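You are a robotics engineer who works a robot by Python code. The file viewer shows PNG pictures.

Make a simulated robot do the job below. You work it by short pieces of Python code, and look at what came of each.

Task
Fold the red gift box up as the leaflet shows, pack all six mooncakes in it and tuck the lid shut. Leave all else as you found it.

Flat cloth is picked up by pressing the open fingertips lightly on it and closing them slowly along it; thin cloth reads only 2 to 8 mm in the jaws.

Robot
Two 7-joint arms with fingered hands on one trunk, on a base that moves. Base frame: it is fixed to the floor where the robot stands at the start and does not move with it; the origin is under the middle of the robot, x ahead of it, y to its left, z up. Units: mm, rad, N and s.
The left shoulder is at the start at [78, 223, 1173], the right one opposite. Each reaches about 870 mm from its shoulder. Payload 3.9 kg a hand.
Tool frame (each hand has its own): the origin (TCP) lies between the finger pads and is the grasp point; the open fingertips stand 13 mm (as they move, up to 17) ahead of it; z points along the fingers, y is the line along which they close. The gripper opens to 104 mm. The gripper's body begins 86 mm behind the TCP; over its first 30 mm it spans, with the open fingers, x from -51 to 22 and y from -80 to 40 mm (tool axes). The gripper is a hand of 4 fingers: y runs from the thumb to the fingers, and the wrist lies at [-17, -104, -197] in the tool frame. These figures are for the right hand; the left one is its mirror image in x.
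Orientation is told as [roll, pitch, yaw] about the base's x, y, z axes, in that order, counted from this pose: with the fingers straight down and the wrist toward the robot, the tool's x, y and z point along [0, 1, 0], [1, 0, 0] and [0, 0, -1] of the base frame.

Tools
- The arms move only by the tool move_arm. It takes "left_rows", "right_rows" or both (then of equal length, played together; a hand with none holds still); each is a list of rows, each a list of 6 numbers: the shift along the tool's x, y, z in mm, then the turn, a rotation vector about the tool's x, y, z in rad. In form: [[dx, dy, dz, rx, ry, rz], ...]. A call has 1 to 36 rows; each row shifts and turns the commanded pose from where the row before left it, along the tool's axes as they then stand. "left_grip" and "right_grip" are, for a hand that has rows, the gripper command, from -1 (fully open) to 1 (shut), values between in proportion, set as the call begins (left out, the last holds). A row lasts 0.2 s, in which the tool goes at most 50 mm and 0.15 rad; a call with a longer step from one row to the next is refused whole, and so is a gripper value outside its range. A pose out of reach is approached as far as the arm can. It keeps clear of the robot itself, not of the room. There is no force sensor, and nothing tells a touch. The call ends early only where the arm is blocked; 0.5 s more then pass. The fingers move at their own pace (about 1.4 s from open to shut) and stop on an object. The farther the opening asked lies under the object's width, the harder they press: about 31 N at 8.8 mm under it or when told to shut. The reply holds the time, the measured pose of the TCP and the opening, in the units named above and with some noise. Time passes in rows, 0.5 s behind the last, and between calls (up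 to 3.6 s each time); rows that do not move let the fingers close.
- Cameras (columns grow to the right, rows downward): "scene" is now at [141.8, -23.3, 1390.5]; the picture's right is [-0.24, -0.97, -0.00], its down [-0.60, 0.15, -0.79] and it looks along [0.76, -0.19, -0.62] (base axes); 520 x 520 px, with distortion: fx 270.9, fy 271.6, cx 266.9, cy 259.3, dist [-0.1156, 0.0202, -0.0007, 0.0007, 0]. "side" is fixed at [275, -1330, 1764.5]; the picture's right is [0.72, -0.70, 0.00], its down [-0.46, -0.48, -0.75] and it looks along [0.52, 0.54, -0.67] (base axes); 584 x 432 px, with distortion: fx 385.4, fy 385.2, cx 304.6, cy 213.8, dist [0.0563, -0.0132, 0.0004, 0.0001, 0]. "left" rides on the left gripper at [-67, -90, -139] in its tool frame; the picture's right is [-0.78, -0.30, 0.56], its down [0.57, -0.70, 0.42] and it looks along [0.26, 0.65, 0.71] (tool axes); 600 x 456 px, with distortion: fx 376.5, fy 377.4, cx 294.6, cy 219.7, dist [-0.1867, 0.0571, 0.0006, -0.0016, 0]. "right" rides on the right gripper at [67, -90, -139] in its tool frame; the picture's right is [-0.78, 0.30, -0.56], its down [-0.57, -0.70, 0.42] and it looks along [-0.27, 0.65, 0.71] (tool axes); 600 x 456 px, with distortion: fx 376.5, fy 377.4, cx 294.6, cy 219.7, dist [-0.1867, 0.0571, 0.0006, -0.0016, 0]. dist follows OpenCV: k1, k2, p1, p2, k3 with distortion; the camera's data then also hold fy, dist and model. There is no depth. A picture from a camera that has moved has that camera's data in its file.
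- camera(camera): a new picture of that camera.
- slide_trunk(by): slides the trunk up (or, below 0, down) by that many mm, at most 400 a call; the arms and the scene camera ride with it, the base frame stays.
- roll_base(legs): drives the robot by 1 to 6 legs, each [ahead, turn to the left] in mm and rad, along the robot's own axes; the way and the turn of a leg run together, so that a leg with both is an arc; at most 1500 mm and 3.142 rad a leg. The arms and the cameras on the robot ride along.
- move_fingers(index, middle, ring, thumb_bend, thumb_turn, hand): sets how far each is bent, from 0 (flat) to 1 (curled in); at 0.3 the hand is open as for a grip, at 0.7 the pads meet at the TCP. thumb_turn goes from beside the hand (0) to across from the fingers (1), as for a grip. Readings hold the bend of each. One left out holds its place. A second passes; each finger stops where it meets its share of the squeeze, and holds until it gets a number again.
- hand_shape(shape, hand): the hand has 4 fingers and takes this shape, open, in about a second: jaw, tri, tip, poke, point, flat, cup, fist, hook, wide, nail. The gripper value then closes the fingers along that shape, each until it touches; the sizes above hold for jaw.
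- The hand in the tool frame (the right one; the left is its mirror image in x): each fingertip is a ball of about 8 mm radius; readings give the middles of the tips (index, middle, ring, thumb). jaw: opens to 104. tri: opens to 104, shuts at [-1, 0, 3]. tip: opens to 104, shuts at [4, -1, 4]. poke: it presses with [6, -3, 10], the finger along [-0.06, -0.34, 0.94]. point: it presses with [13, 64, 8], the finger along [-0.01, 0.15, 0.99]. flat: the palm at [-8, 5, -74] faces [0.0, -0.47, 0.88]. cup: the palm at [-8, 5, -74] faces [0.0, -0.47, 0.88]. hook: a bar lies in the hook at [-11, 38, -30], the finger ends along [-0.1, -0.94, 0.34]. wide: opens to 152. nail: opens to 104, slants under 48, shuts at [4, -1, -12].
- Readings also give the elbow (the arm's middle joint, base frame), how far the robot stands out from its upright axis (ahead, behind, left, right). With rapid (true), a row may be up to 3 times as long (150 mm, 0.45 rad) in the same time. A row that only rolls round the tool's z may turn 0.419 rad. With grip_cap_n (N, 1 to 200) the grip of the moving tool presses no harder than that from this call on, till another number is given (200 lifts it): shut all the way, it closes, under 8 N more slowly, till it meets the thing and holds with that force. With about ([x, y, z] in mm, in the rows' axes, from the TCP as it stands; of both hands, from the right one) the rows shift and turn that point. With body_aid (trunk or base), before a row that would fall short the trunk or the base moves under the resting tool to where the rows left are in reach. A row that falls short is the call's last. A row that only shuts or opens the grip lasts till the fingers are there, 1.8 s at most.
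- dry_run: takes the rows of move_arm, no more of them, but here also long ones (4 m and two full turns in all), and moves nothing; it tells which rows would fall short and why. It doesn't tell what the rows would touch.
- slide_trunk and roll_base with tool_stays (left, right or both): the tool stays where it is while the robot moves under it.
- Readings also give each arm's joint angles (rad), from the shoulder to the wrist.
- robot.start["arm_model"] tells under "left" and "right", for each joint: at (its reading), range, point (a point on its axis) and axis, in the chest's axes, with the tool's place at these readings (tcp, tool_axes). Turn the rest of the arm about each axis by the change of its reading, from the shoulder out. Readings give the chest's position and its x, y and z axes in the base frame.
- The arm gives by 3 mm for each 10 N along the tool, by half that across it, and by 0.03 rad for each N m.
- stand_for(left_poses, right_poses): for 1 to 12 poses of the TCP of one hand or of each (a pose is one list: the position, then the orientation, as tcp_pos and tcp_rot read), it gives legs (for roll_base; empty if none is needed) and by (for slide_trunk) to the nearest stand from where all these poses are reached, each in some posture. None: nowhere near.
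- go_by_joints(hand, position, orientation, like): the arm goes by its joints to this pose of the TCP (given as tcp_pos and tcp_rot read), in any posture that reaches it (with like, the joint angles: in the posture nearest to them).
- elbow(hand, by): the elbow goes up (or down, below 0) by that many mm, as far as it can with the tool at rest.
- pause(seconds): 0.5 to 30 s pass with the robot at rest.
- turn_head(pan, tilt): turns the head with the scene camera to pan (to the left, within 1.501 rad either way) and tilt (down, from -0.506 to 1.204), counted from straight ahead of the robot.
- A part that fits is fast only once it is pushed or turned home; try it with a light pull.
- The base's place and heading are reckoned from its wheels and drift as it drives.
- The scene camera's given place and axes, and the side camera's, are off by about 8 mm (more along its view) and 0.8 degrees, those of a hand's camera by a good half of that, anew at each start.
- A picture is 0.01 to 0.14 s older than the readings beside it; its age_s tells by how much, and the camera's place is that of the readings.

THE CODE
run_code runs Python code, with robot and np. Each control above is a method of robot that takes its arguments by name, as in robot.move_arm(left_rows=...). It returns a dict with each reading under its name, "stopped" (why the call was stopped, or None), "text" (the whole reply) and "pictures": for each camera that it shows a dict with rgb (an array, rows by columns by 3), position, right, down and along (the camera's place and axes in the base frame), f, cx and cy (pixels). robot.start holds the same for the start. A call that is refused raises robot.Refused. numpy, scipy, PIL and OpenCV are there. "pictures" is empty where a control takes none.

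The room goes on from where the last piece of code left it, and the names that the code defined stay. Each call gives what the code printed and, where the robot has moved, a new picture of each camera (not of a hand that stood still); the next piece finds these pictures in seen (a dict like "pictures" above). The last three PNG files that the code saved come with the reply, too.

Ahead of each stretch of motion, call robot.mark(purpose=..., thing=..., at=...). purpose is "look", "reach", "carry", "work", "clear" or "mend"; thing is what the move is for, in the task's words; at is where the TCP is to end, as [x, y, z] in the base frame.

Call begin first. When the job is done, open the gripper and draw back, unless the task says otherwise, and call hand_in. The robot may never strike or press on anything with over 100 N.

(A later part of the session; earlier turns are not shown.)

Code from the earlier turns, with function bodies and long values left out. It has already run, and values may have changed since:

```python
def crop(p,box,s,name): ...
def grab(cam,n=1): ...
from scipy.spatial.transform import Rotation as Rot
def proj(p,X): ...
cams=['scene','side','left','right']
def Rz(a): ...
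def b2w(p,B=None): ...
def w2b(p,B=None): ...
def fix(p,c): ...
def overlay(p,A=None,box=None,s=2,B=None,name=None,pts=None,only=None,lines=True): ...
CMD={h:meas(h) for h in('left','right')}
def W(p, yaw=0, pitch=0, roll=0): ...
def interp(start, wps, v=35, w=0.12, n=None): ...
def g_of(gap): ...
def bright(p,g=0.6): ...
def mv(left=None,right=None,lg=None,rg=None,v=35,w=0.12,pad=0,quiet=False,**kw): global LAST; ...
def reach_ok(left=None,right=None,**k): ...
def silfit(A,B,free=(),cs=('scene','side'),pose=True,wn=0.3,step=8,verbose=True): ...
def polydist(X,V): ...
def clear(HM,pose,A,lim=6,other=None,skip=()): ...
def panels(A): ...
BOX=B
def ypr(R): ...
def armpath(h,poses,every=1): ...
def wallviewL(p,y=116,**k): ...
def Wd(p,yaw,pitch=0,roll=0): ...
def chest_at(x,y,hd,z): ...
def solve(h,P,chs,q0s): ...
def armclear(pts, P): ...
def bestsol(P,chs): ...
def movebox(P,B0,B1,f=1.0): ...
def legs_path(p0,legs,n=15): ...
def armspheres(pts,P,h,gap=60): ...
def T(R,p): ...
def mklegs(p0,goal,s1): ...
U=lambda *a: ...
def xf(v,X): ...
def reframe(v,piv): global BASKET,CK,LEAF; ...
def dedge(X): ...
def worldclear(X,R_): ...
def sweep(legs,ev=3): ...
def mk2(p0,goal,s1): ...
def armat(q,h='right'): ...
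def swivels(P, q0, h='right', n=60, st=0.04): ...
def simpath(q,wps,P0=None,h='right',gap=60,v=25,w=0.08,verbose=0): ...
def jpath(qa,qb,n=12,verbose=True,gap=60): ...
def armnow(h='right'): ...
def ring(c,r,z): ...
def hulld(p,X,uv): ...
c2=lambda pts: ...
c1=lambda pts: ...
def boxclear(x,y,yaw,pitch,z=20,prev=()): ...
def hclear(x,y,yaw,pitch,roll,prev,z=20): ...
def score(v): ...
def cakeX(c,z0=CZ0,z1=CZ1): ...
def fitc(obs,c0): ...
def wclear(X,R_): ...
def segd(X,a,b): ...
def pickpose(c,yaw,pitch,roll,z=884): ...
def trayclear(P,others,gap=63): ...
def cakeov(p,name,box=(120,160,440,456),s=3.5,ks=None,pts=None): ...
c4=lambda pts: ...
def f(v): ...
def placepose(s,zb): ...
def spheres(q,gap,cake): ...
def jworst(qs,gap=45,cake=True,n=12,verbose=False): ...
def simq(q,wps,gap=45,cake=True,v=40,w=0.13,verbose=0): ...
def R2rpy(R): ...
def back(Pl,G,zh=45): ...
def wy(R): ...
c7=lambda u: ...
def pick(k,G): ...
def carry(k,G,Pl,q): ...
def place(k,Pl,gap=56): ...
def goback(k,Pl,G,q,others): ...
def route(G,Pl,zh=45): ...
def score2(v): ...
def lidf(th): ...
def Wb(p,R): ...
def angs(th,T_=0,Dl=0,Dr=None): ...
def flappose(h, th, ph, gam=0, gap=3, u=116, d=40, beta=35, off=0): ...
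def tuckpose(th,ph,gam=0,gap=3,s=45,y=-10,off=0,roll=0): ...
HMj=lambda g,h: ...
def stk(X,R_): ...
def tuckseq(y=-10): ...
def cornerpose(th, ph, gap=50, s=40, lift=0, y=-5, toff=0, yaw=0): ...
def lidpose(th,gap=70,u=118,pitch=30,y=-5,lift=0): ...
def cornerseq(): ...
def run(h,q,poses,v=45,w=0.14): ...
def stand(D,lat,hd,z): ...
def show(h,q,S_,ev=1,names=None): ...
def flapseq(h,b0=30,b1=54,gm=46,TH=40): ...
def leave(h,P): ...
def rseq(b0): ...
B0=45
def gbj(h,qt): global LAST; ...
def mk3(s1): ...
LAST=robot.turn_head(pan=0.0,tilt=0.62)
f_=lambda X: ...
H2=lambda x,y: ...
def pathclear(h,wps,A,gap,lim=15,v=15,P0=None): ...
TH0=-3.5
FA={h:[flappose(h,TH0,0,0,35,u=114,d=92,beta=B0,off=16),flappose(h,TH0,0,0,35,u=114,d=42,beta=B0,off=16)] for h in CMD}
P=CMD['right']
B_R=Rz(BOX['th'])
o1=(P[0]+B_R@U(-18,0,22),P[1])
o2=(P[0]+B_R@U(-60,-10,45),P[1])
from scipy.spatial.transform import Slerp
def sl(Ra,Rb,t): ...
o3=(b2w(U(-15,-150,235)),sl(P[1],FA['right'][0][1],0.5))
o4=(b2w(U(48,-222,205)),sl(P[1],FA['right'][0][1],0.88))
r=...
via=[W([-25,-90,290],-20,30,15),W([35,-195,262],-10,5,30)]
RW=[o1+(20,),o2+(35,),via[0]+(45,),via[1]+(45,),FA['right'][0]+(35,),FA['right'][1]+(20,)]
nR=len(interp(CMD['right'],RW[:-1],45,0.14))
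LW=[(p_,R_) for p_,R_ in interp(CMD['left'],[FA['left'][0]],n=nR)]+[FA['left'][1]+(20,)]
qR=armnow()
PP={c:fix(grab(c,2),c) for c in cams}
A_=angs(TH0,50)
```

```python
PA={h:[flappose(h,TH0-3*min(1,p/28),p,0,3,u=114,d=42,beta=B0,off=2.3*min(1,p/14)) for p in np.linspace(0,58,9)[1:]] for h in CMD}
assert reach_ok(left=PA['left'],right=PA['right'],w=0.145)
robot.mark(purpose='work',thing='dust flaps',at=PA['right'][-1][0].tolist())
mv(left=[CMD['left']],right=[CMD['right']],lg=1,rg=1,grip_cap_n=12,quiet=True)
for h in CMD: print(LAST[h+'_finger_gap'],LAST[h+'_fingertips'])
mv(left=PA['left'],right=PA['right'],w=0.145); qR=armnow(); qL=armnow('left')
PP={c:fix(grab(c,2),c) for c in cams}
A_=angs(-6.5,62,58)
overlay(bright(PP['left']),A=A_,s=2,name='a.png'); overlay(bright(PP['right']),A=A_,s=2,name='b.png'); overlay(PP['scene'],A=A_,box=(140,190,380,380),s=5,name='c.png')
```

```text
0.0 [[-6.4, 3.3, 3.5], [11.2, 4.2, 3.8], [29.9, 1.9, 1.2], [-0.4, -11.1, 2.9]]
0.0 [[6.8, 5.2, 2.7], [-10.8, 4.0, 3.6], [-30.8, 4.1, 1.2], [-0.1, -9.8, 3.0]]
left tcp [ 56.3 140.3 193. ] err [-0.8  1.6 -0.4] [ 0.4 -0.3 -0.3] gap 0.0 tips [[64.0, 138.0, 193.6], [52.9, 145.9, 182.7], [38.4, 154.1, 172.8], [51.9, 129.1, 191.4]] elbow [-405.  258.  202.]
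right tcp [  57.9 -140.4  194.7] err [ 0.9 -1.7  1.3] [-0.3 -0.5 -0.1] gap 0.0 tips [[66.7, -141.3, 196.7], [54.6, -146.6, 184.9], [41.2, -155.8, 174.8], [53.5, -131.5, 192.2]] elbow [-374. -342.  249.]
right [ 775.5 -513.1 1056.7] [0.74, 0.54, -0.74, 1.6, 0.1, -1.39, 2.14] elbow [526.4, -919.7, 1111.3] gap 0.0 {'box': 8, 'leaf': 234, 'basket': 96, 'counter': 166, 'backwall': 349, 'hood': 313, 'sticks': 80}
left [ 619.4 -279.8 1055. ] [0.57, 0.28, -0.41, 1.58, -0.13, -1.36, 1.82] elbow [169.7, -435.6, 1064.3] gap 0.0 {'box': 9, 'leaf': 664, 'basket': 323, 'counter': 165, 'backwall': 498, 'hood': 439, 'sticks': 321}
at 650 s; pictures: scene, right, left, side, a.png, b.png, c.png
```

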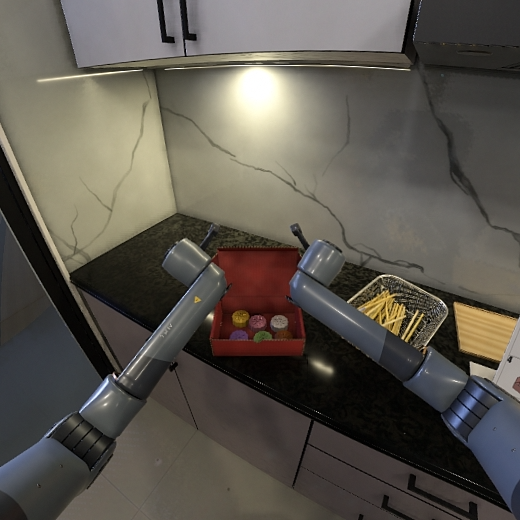

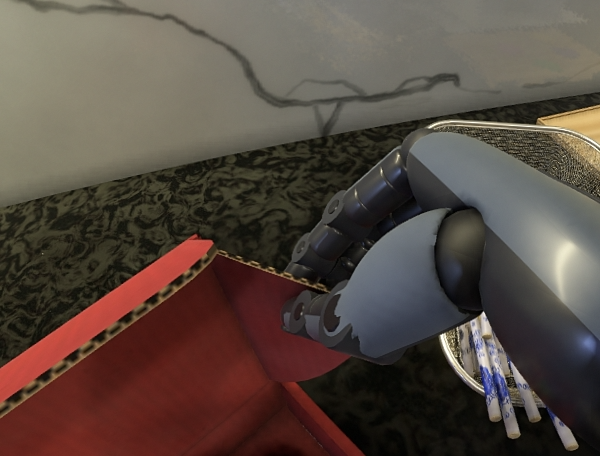

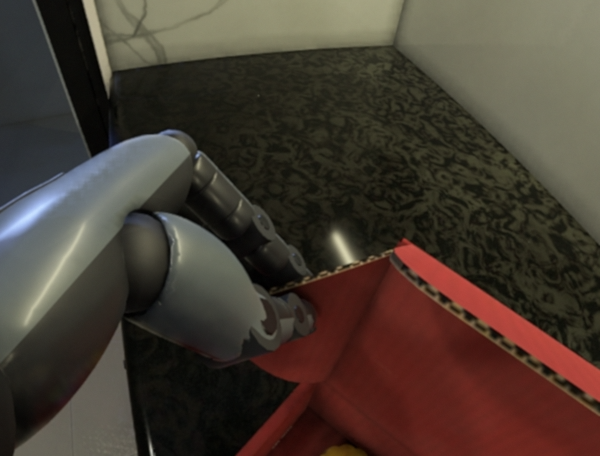

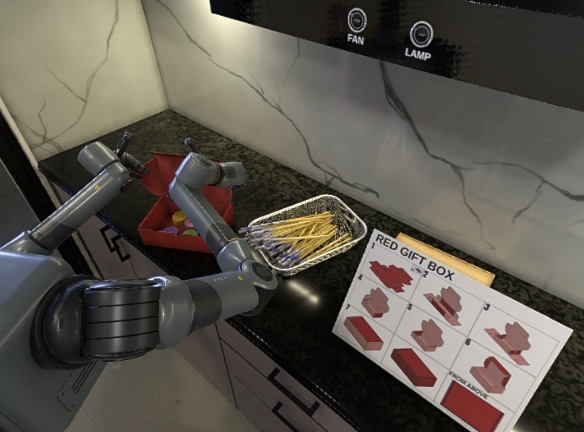

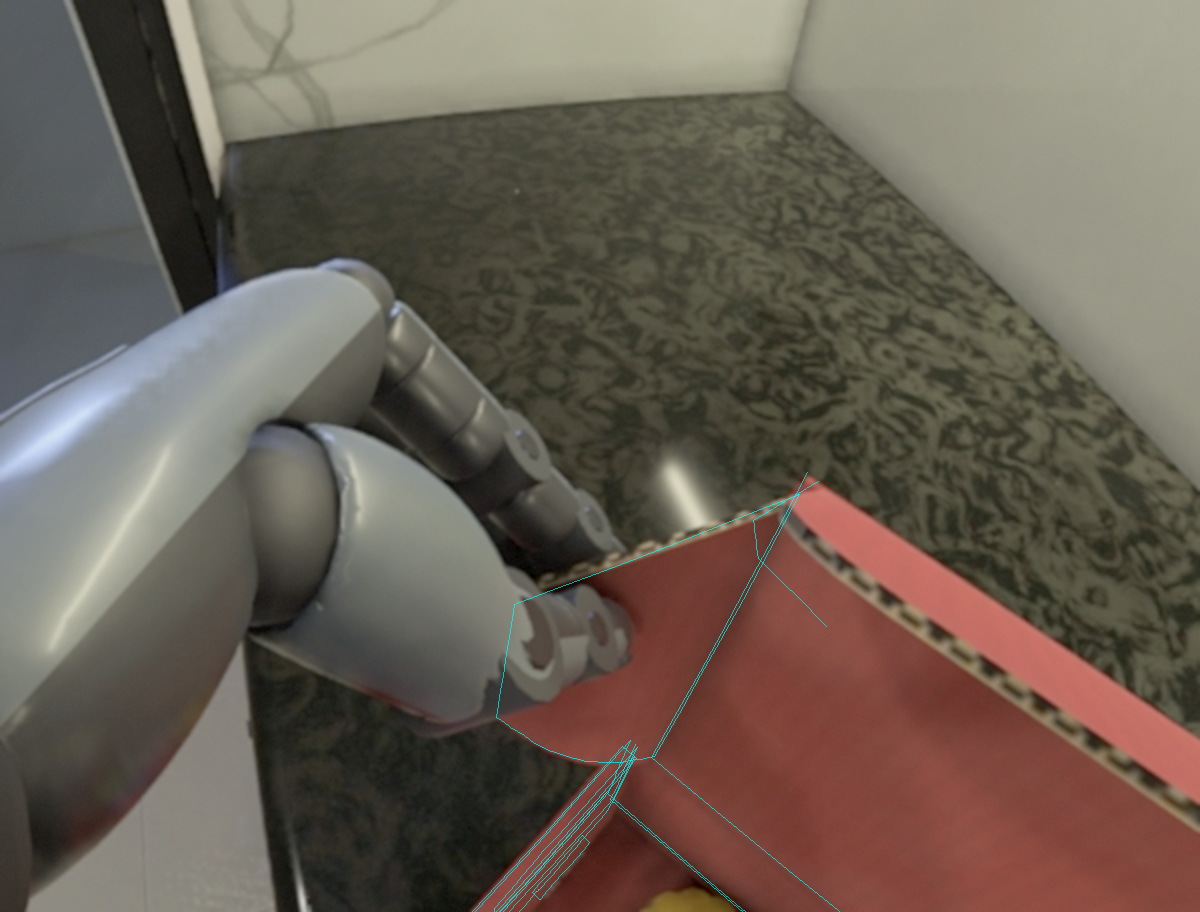

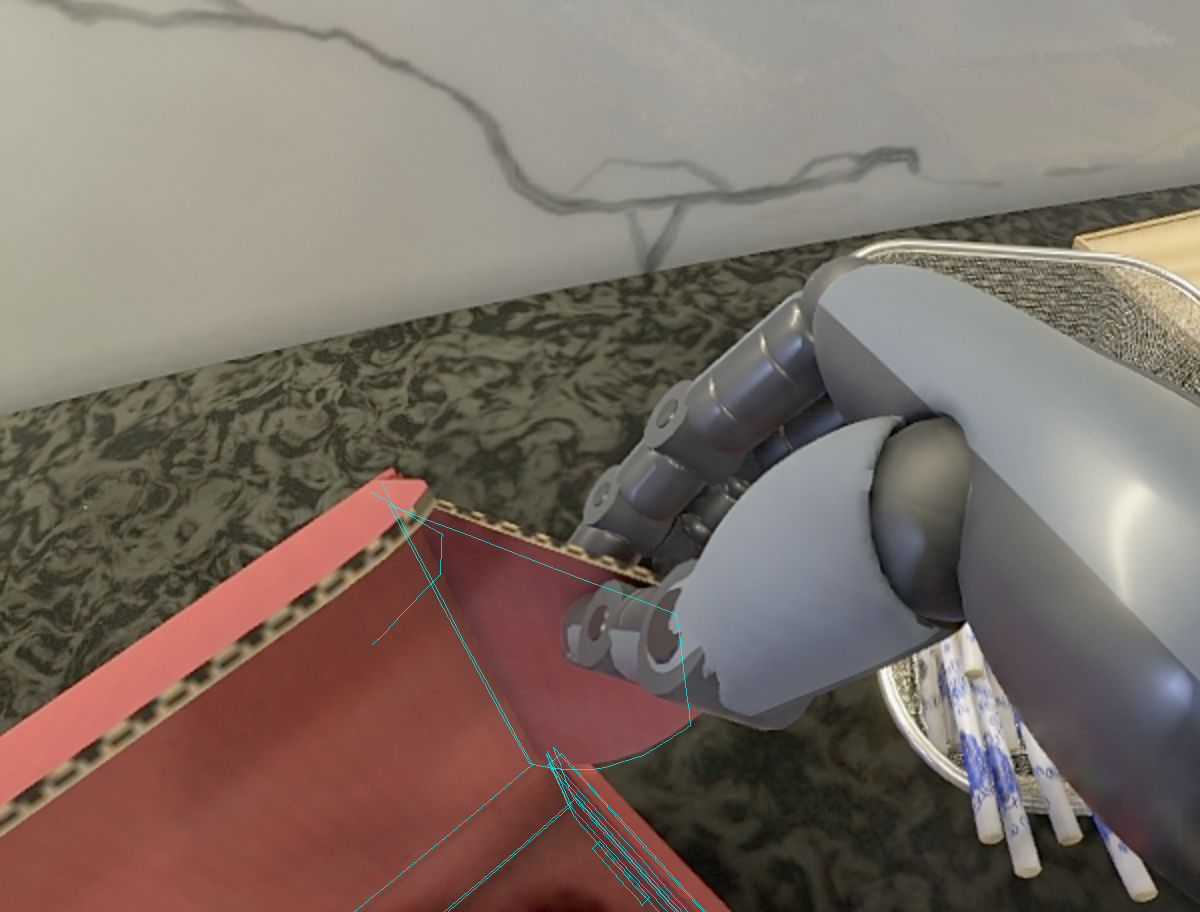

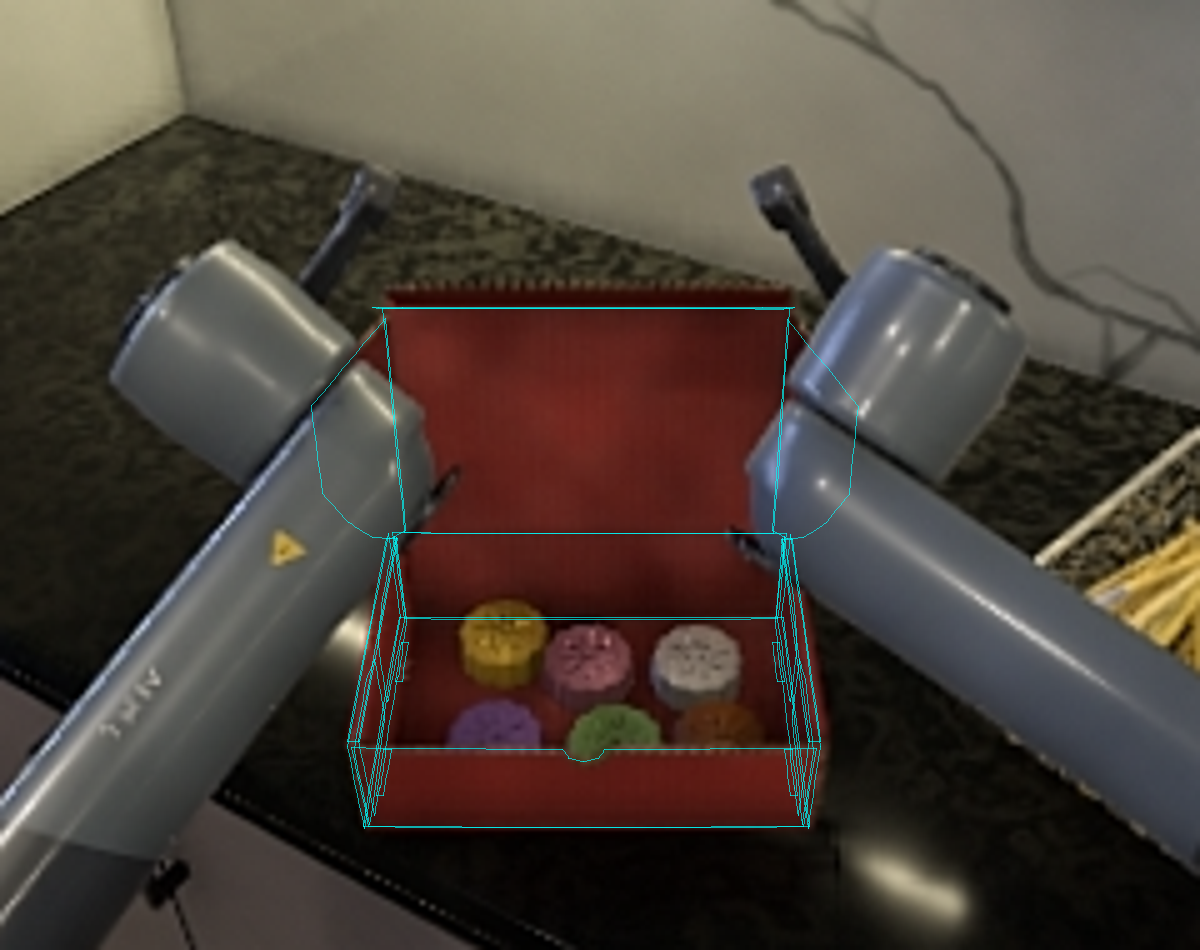

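```python
ps_=PP['scene']; c5=lambda x,y:U(x/5+140-0.5,y/5+190-0.5)
crop(bright(ps_),(190,230,330,370),8,'a.png')
A_,B_=silfit(angs(-7.5,55,57),BOX,['L','T','Dl','Dr'],cs=('scene','left','right','side'),step=4,wn=0.15)
overlay(bright(PP['left']),A=A_,B=B_,box=(200,200,600,456),s=3,name='b.png'); overlay(bright(PP['right']),A=A_,B=B_,box=(0,200,400,456),s=3,name='c.png')
print(w2b(B_['c']),np.degrees(B_['th']-BOX['th']))
```

```text
{'F': 88.0, 'B': 88.7, 'L': -6.5, 'EBl': 89.0, 'EBr': 89.0, 'EFl': 89.0, 'EFr': 89.0, 'TR': 0.0, 'Sl': 90.0, 'Il': 180.0, 'Sr': 90.0, 'Ir': 180.0, 'T': 56.6, 'Dl': 57.7, 'Dr': 58.0} ([650.3, -430.8, 862.0], 33.63) cost 4638
[-1.1 -2.8  0. ] 0.1854329733360637
at 650 s; pictures: a.png, b.png, c.png
```

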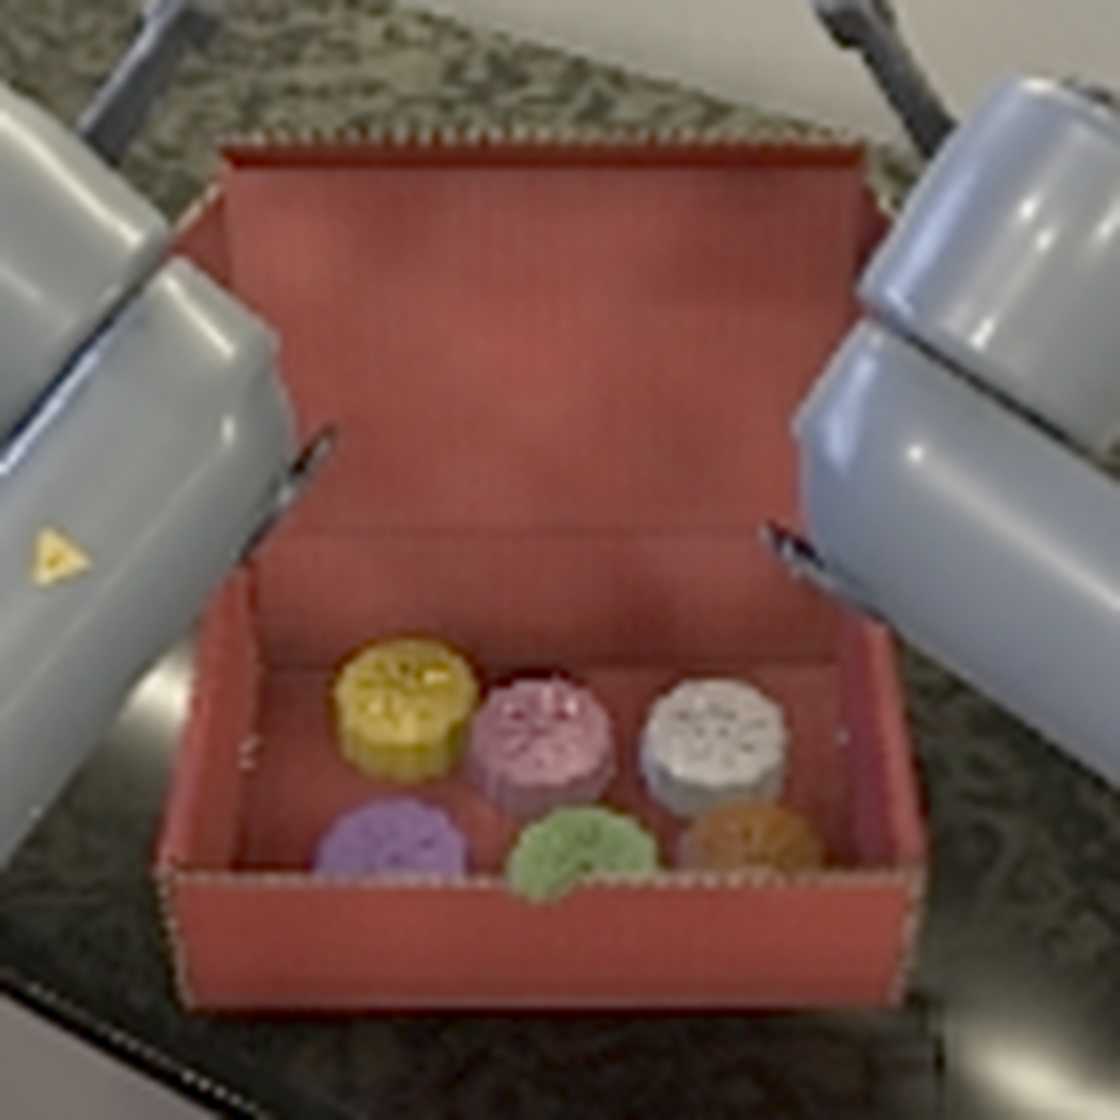

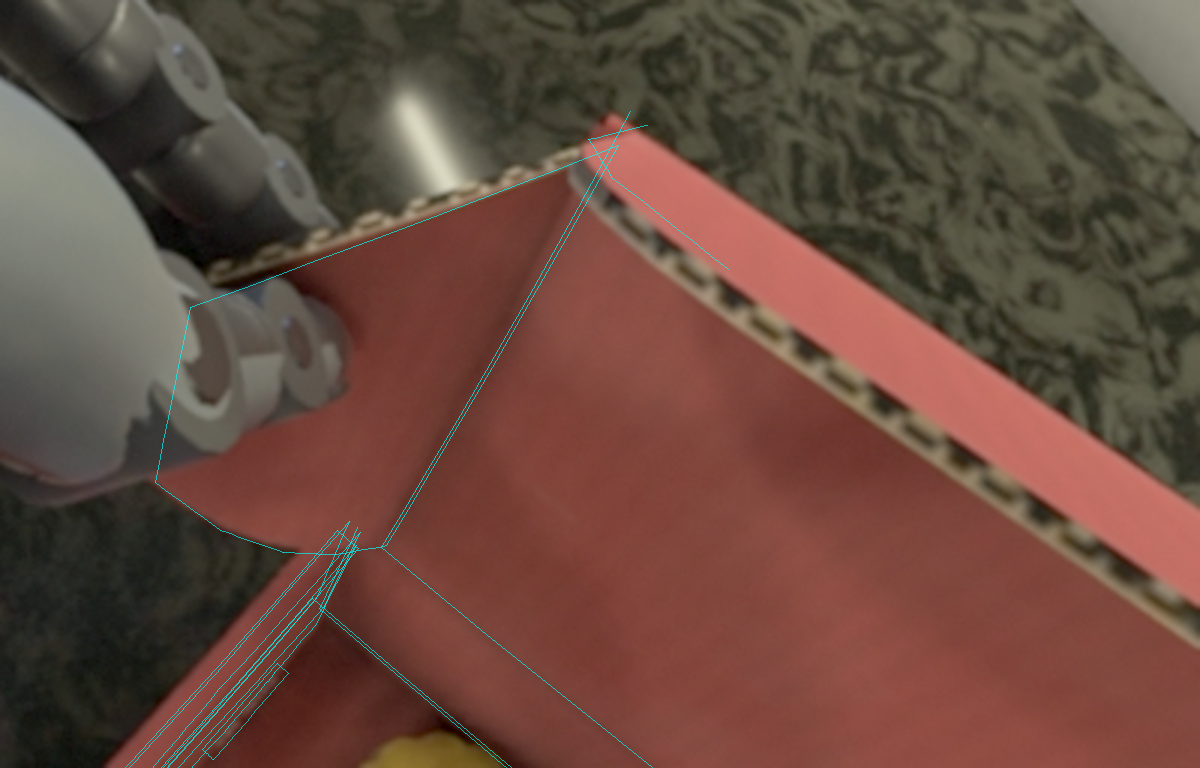

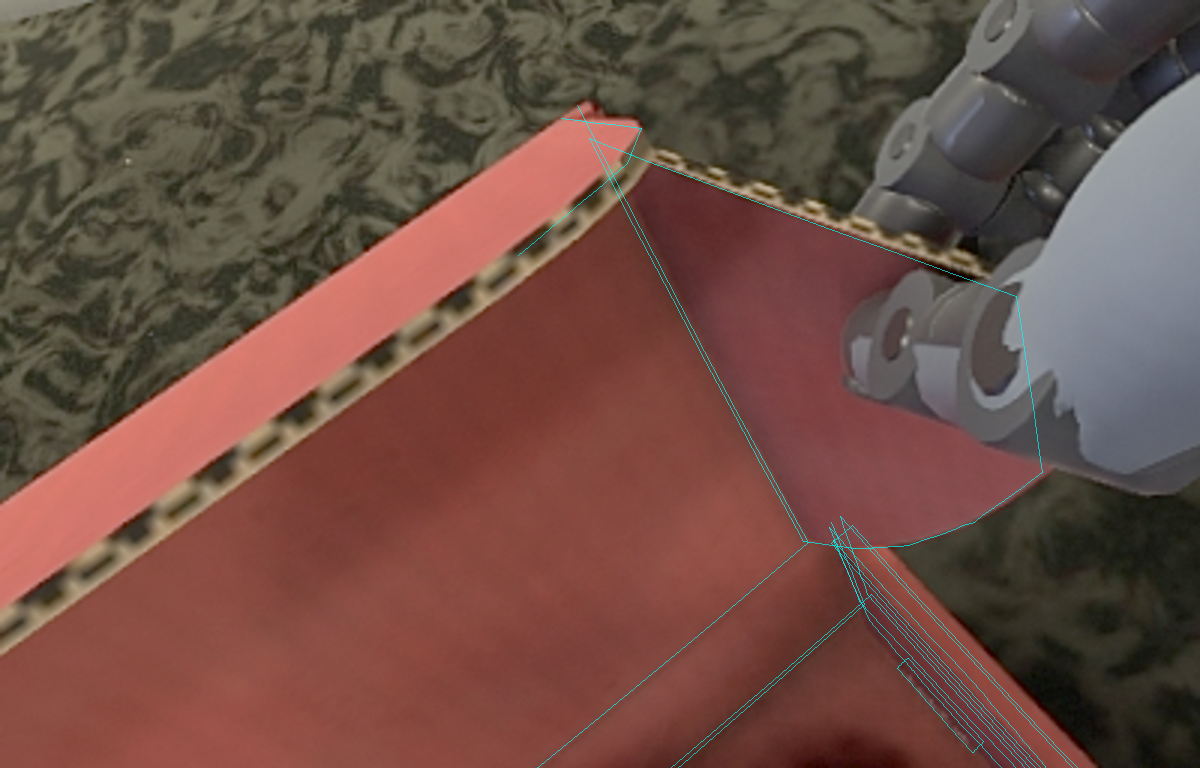

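```python
BOX.update(B_)
PB_={h:[flappose(h,-7,p,p-58,g_,u=114,d=42-0.14*(p-58),beta=B0,off=0) for p,g_ in((60,12),(64,27),(69,42),(76,46),(83,46),(90,46),(97,46),(103,46))] for h in CMD}
assert reach_ok(left=PB_['left'],right=PB_['right'],w=0.145)
print(clear(HMj(50,'right'),PB_['right'][-1],angs(-7,57,103),lim=20,other=(HMj(50,'left'),PB_['left'][-1])))
mv(left=PB_['left'],right=PB_['right'],lg=g_of(43),rg=g_of(43),grip_cap_n=200,w=0.145); qR=armnow(); qL=armnow('left')
PP={c:fix(grab(c,2),c) for c in cams}
A_,B_=silfit(angs(-7,57,102),BOX,['L','Dl','Dr'],cs=('scene','left','right'),step=4,wn=0.15)
overlay(bright(PP['left']),A=A_,B=B_,box=(200,156,600,456),s=3,name='b.png'); overlay(bright(PP['right']),A=A_,B=B_,box=(0,156,400,456),s=3,name='c.png'); print(w2b(B_['c']),np.degrees(B_['th']-BOX['th']))
```

```text
middletip/Dr -0, indextip/Dr -0, ringtip/Dr 3, index/Dr 12, middle/Dr 16, ring/Dr 17, indextip/L 18
left tcp [ 46.9  92.6 208.3] err [-0.2  0.9 -1.5] [-0.2  0.2 -0.1] gap 44.5 tips [[63.7, 115.0, 196.2], [48.3, 112.8, 183.0], [30.2, 111.8, 173.2], [40.9, 67.1, 222.6]] elbow [-391.  244.  211.]
right tcp [ 47.9 -92.6 210.1] err [ 0.8 -0.9  0.3] [-0.1 -0.4 -0.1] gap 43.5 tips [[65.2, -115.5, 197.7], [50.1, -113.1, 185.0], [31.7, -110.5, 174.1], [41.7, -66.8, 224.8]] elbow [-378. -295.  229.]
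right [ 741.5 -481.4 1072.1] [0.7, 0.35, -0.55, 1.62, 0.22, -1.49, 2.46] elbow [498.9, -885.3, 1091.2] gap 43.5 {'box': 10, 'leaf': 259, 'basket': 100, 'counter': 164, 'backwall': 376, 'hood': 288, 'sticks': 88}
left [ 638.1 -327.8 1070.3] [0.62, 0.22, -0.38, 1.62, 0.1, -1.52, 2.29] elbow [190.0, -444.2, 1072.6] gap 44.5 {'box': 10, 'leaf': 657, 'basket': 274, 'counter': 163, 'backwall': 482, 'hood': 420, 'sticks': 277}
{'F': 88.0, 'B': 88.7, 'L': -7.5, 'EBl': 89.0, 'EBr': 89.0, 'EFl': 89.0, 'EFr': 89.0, 'TR': 0.0, 'Sl': 90.0, 'Il': 180.0, 'Sr': 90.0, 'Ir': 180.0, 'T': 57.0, 'Dl': 104.0, 'Dr': 107.2} ([650.9, -433.1, 862.0], 33.69) cost 10575
[-0.8 -2.2  0. ] 0.05614286690948542
at 652 s; pictures: scene, right, left, side, b.png, c.png
```

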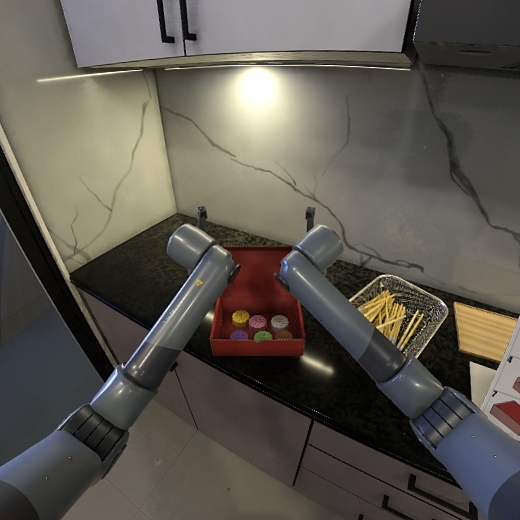

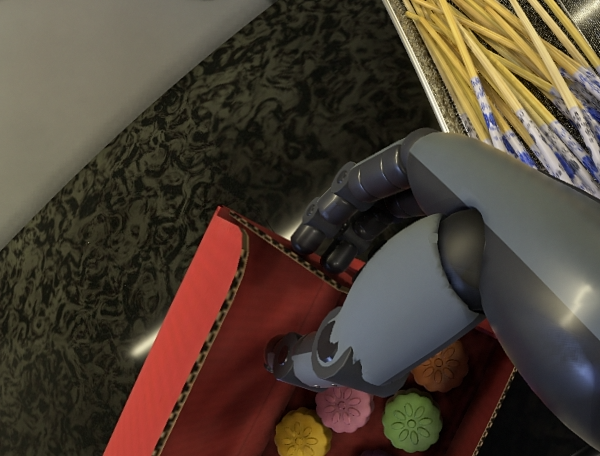

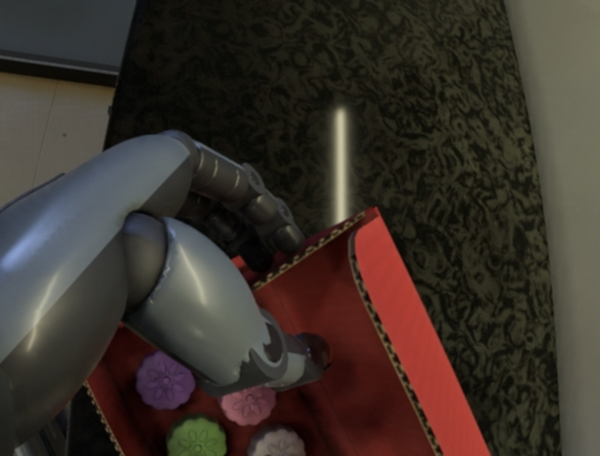

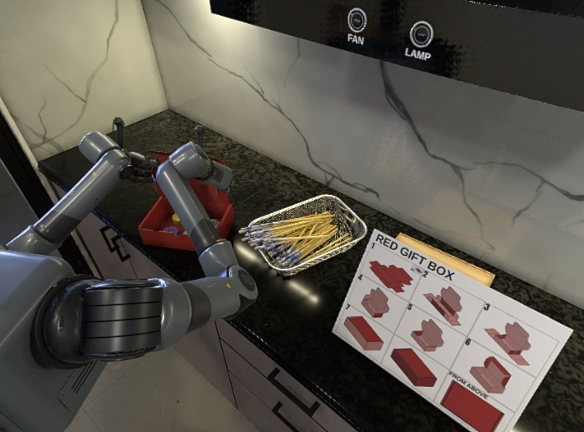

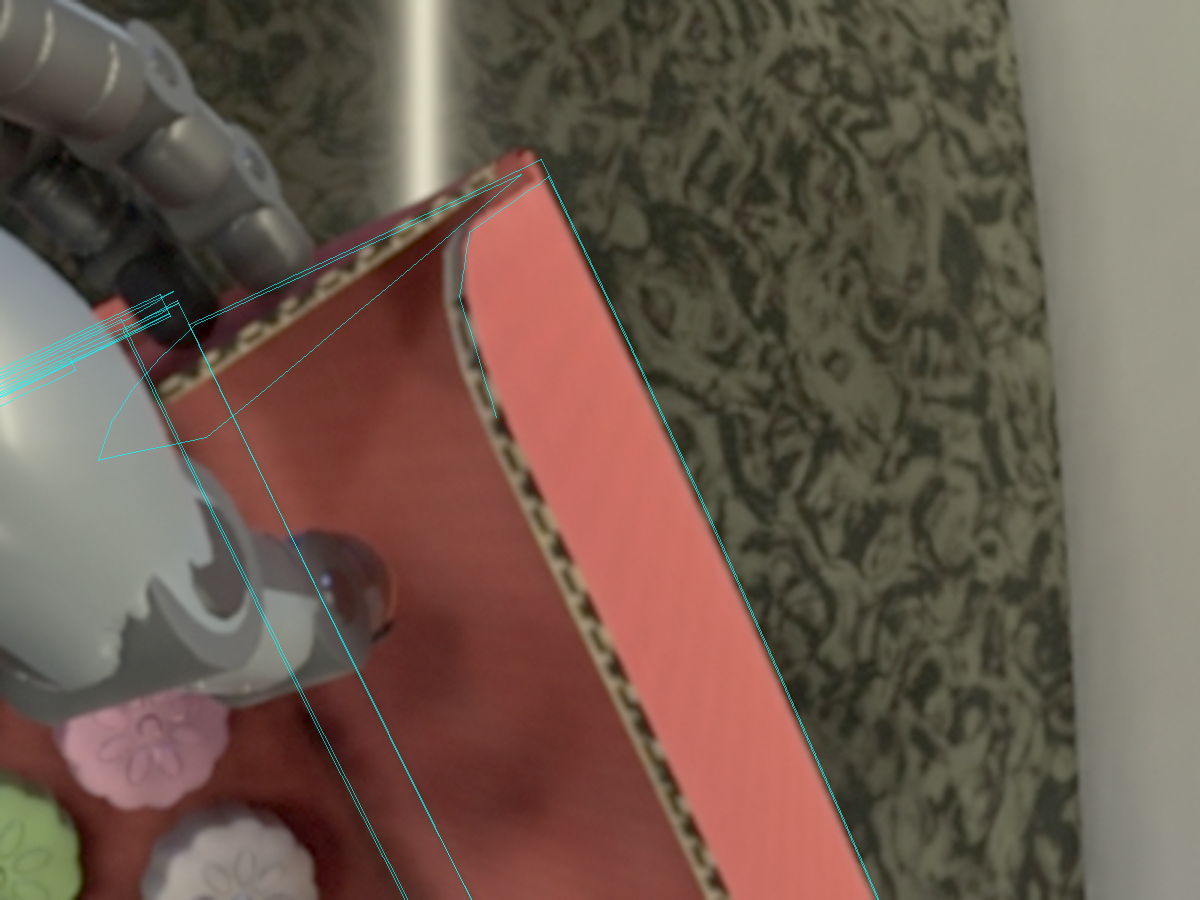

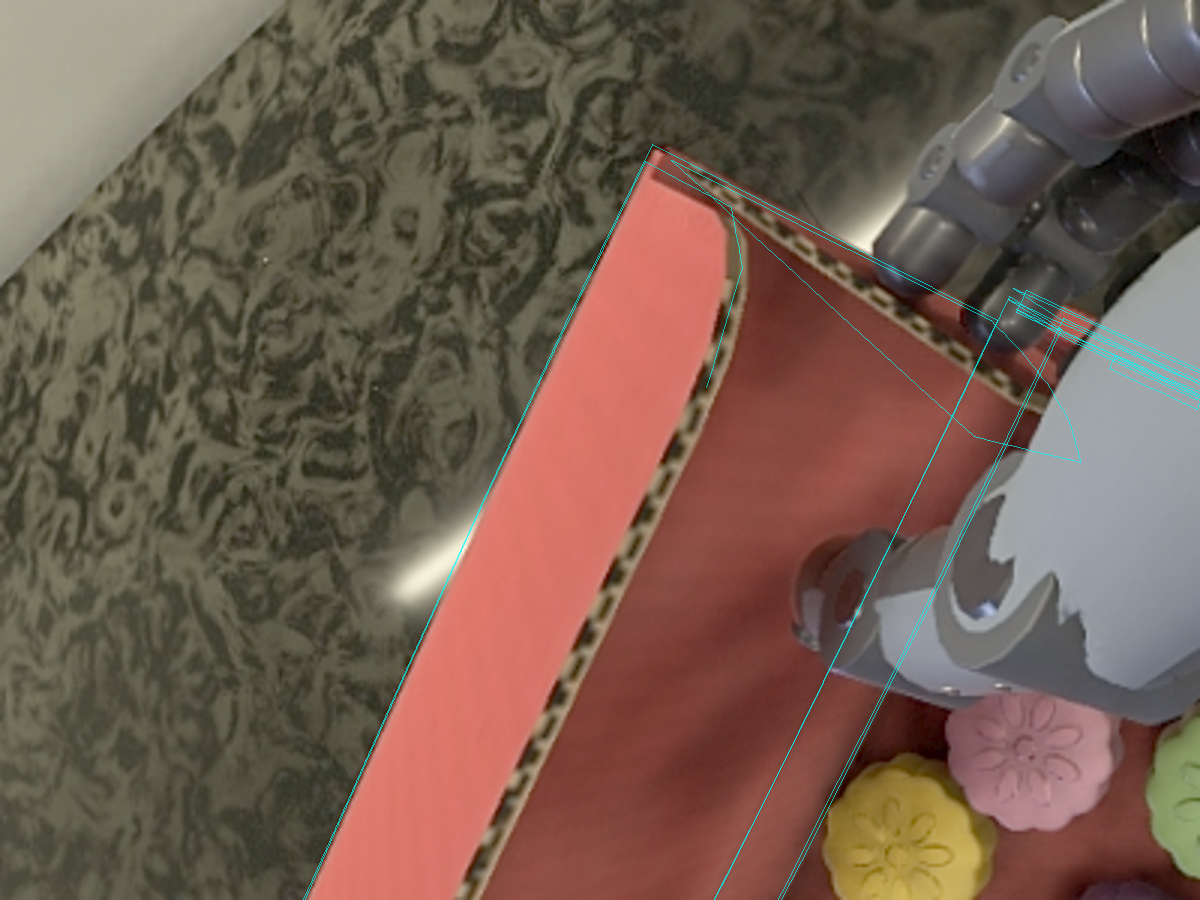

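```python
def edgefit(p,uv,k,th):
    def dist(ph):
        V=b2w(panels(angs(th,57,ph))[k]); a,b=proj(p,V[[6,5]]); n=U(-(b-a)[1],(b-a)[0]); return abs((uv-a)@n)/np.linalg.norm(n)
    return min(np.arange(80,115,0.5),key=dist)
print(edgefit(PP['left'],U(200+175/3-.5,156+388/3-.5),'Dl',-8.5),edgefit(PP['right'],U(1030/3-.5,156+402/3-.5),'Dr',-8.5))
BOX['c']=BOX['c']+Rz(BOX['th'])@U(0,-0.7,0)
def tipp(h,t,ph=106): return flappose(h,t,ph,45,44,u=114,d=35.5,beta=B0+(53-B0)*(t+7)/49,off=0)
PC={h:[tipp(h,t) for t in(-6,-1,5,11,17,23)] for h in CMD}
assert reach_ok(left=PC['left']+[tipp('left',42)],right=PC['right']+[tipp('right',42)],w=0.145)
robot.mark(purpose='work',thing='lid with its dust flaps',at=tipp('right',42)[0].tolist())
mv(left=PC['left'],right=PC['right'],w=0.145); qR=armnow(); qL=armnow('left')
PP={c:fix(grab(c,2),c) for c in cams}
A_=angs(22,57,99)
overlay(bright(PP['left']),A=A_,box=(150,156,550,456),s=3,name='a.png',only=('L','Dl','T','Rl')); overlay(bright(PP['right']),A=A_,box=(50,156,450,456),s=3,name='b.png',only=('L','Dr','T','Rr')); crop(bright(PP['side']),(110,130,270,270),7,'c.png')
```

```text
97.5 96.5
left tcp [-12.8  89.8 177.6] err [ 1.4 -0.6  0.7] [-0.3  0.1 -0.3] gap 42.8 tips [[6.7, 112.9, 172.9], [-1.8, 109.0, 155.0], [-14.0, 106.1, 138.4], [-23.4, 64.4, 189.0]] elbow [-509.  273.  152.]
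right tcp [-14.2 -90.7 177.8] err [-0.1 -0.3  0.9] [-0.  -0.2 -0.1] gap 42.6 tips [[4.4, -113.4, 172.6], [-3.3, -110.3, 155.8], [-15.4, -107.1, 137.8], [-25.1, -64.9, 189.5]] elbow [-495. -302.  159.]
right [ 689.1 -514.8 1039.8] [0.26, 0.32, -0.64, 1.81, -0.44, -1.05, 2.72] elbow [405.8, -957.5, 1021.1] gap 42.6 {'box': 55, 'leaf': 282, 'basket': 52, 'counter': 129, 'backwall': 427, 'hood': 375, 'sticks': 23}
left [ 590.3 -363.7 1039.6] [0.19, 0.28, -0.55, 1.84, -0.42, -1.01, 2.62] elbow [75.8, -485.9, 1013.9] gap 42.8 {'box': 55, 'leaf': 616, 'basket': 248, 'counter': 128, 'backwall': 534, 'hood': 481, 'sticks': 243}
at 654 s; pictures: scene, right, left, side, a.png, b.png, c.png
```

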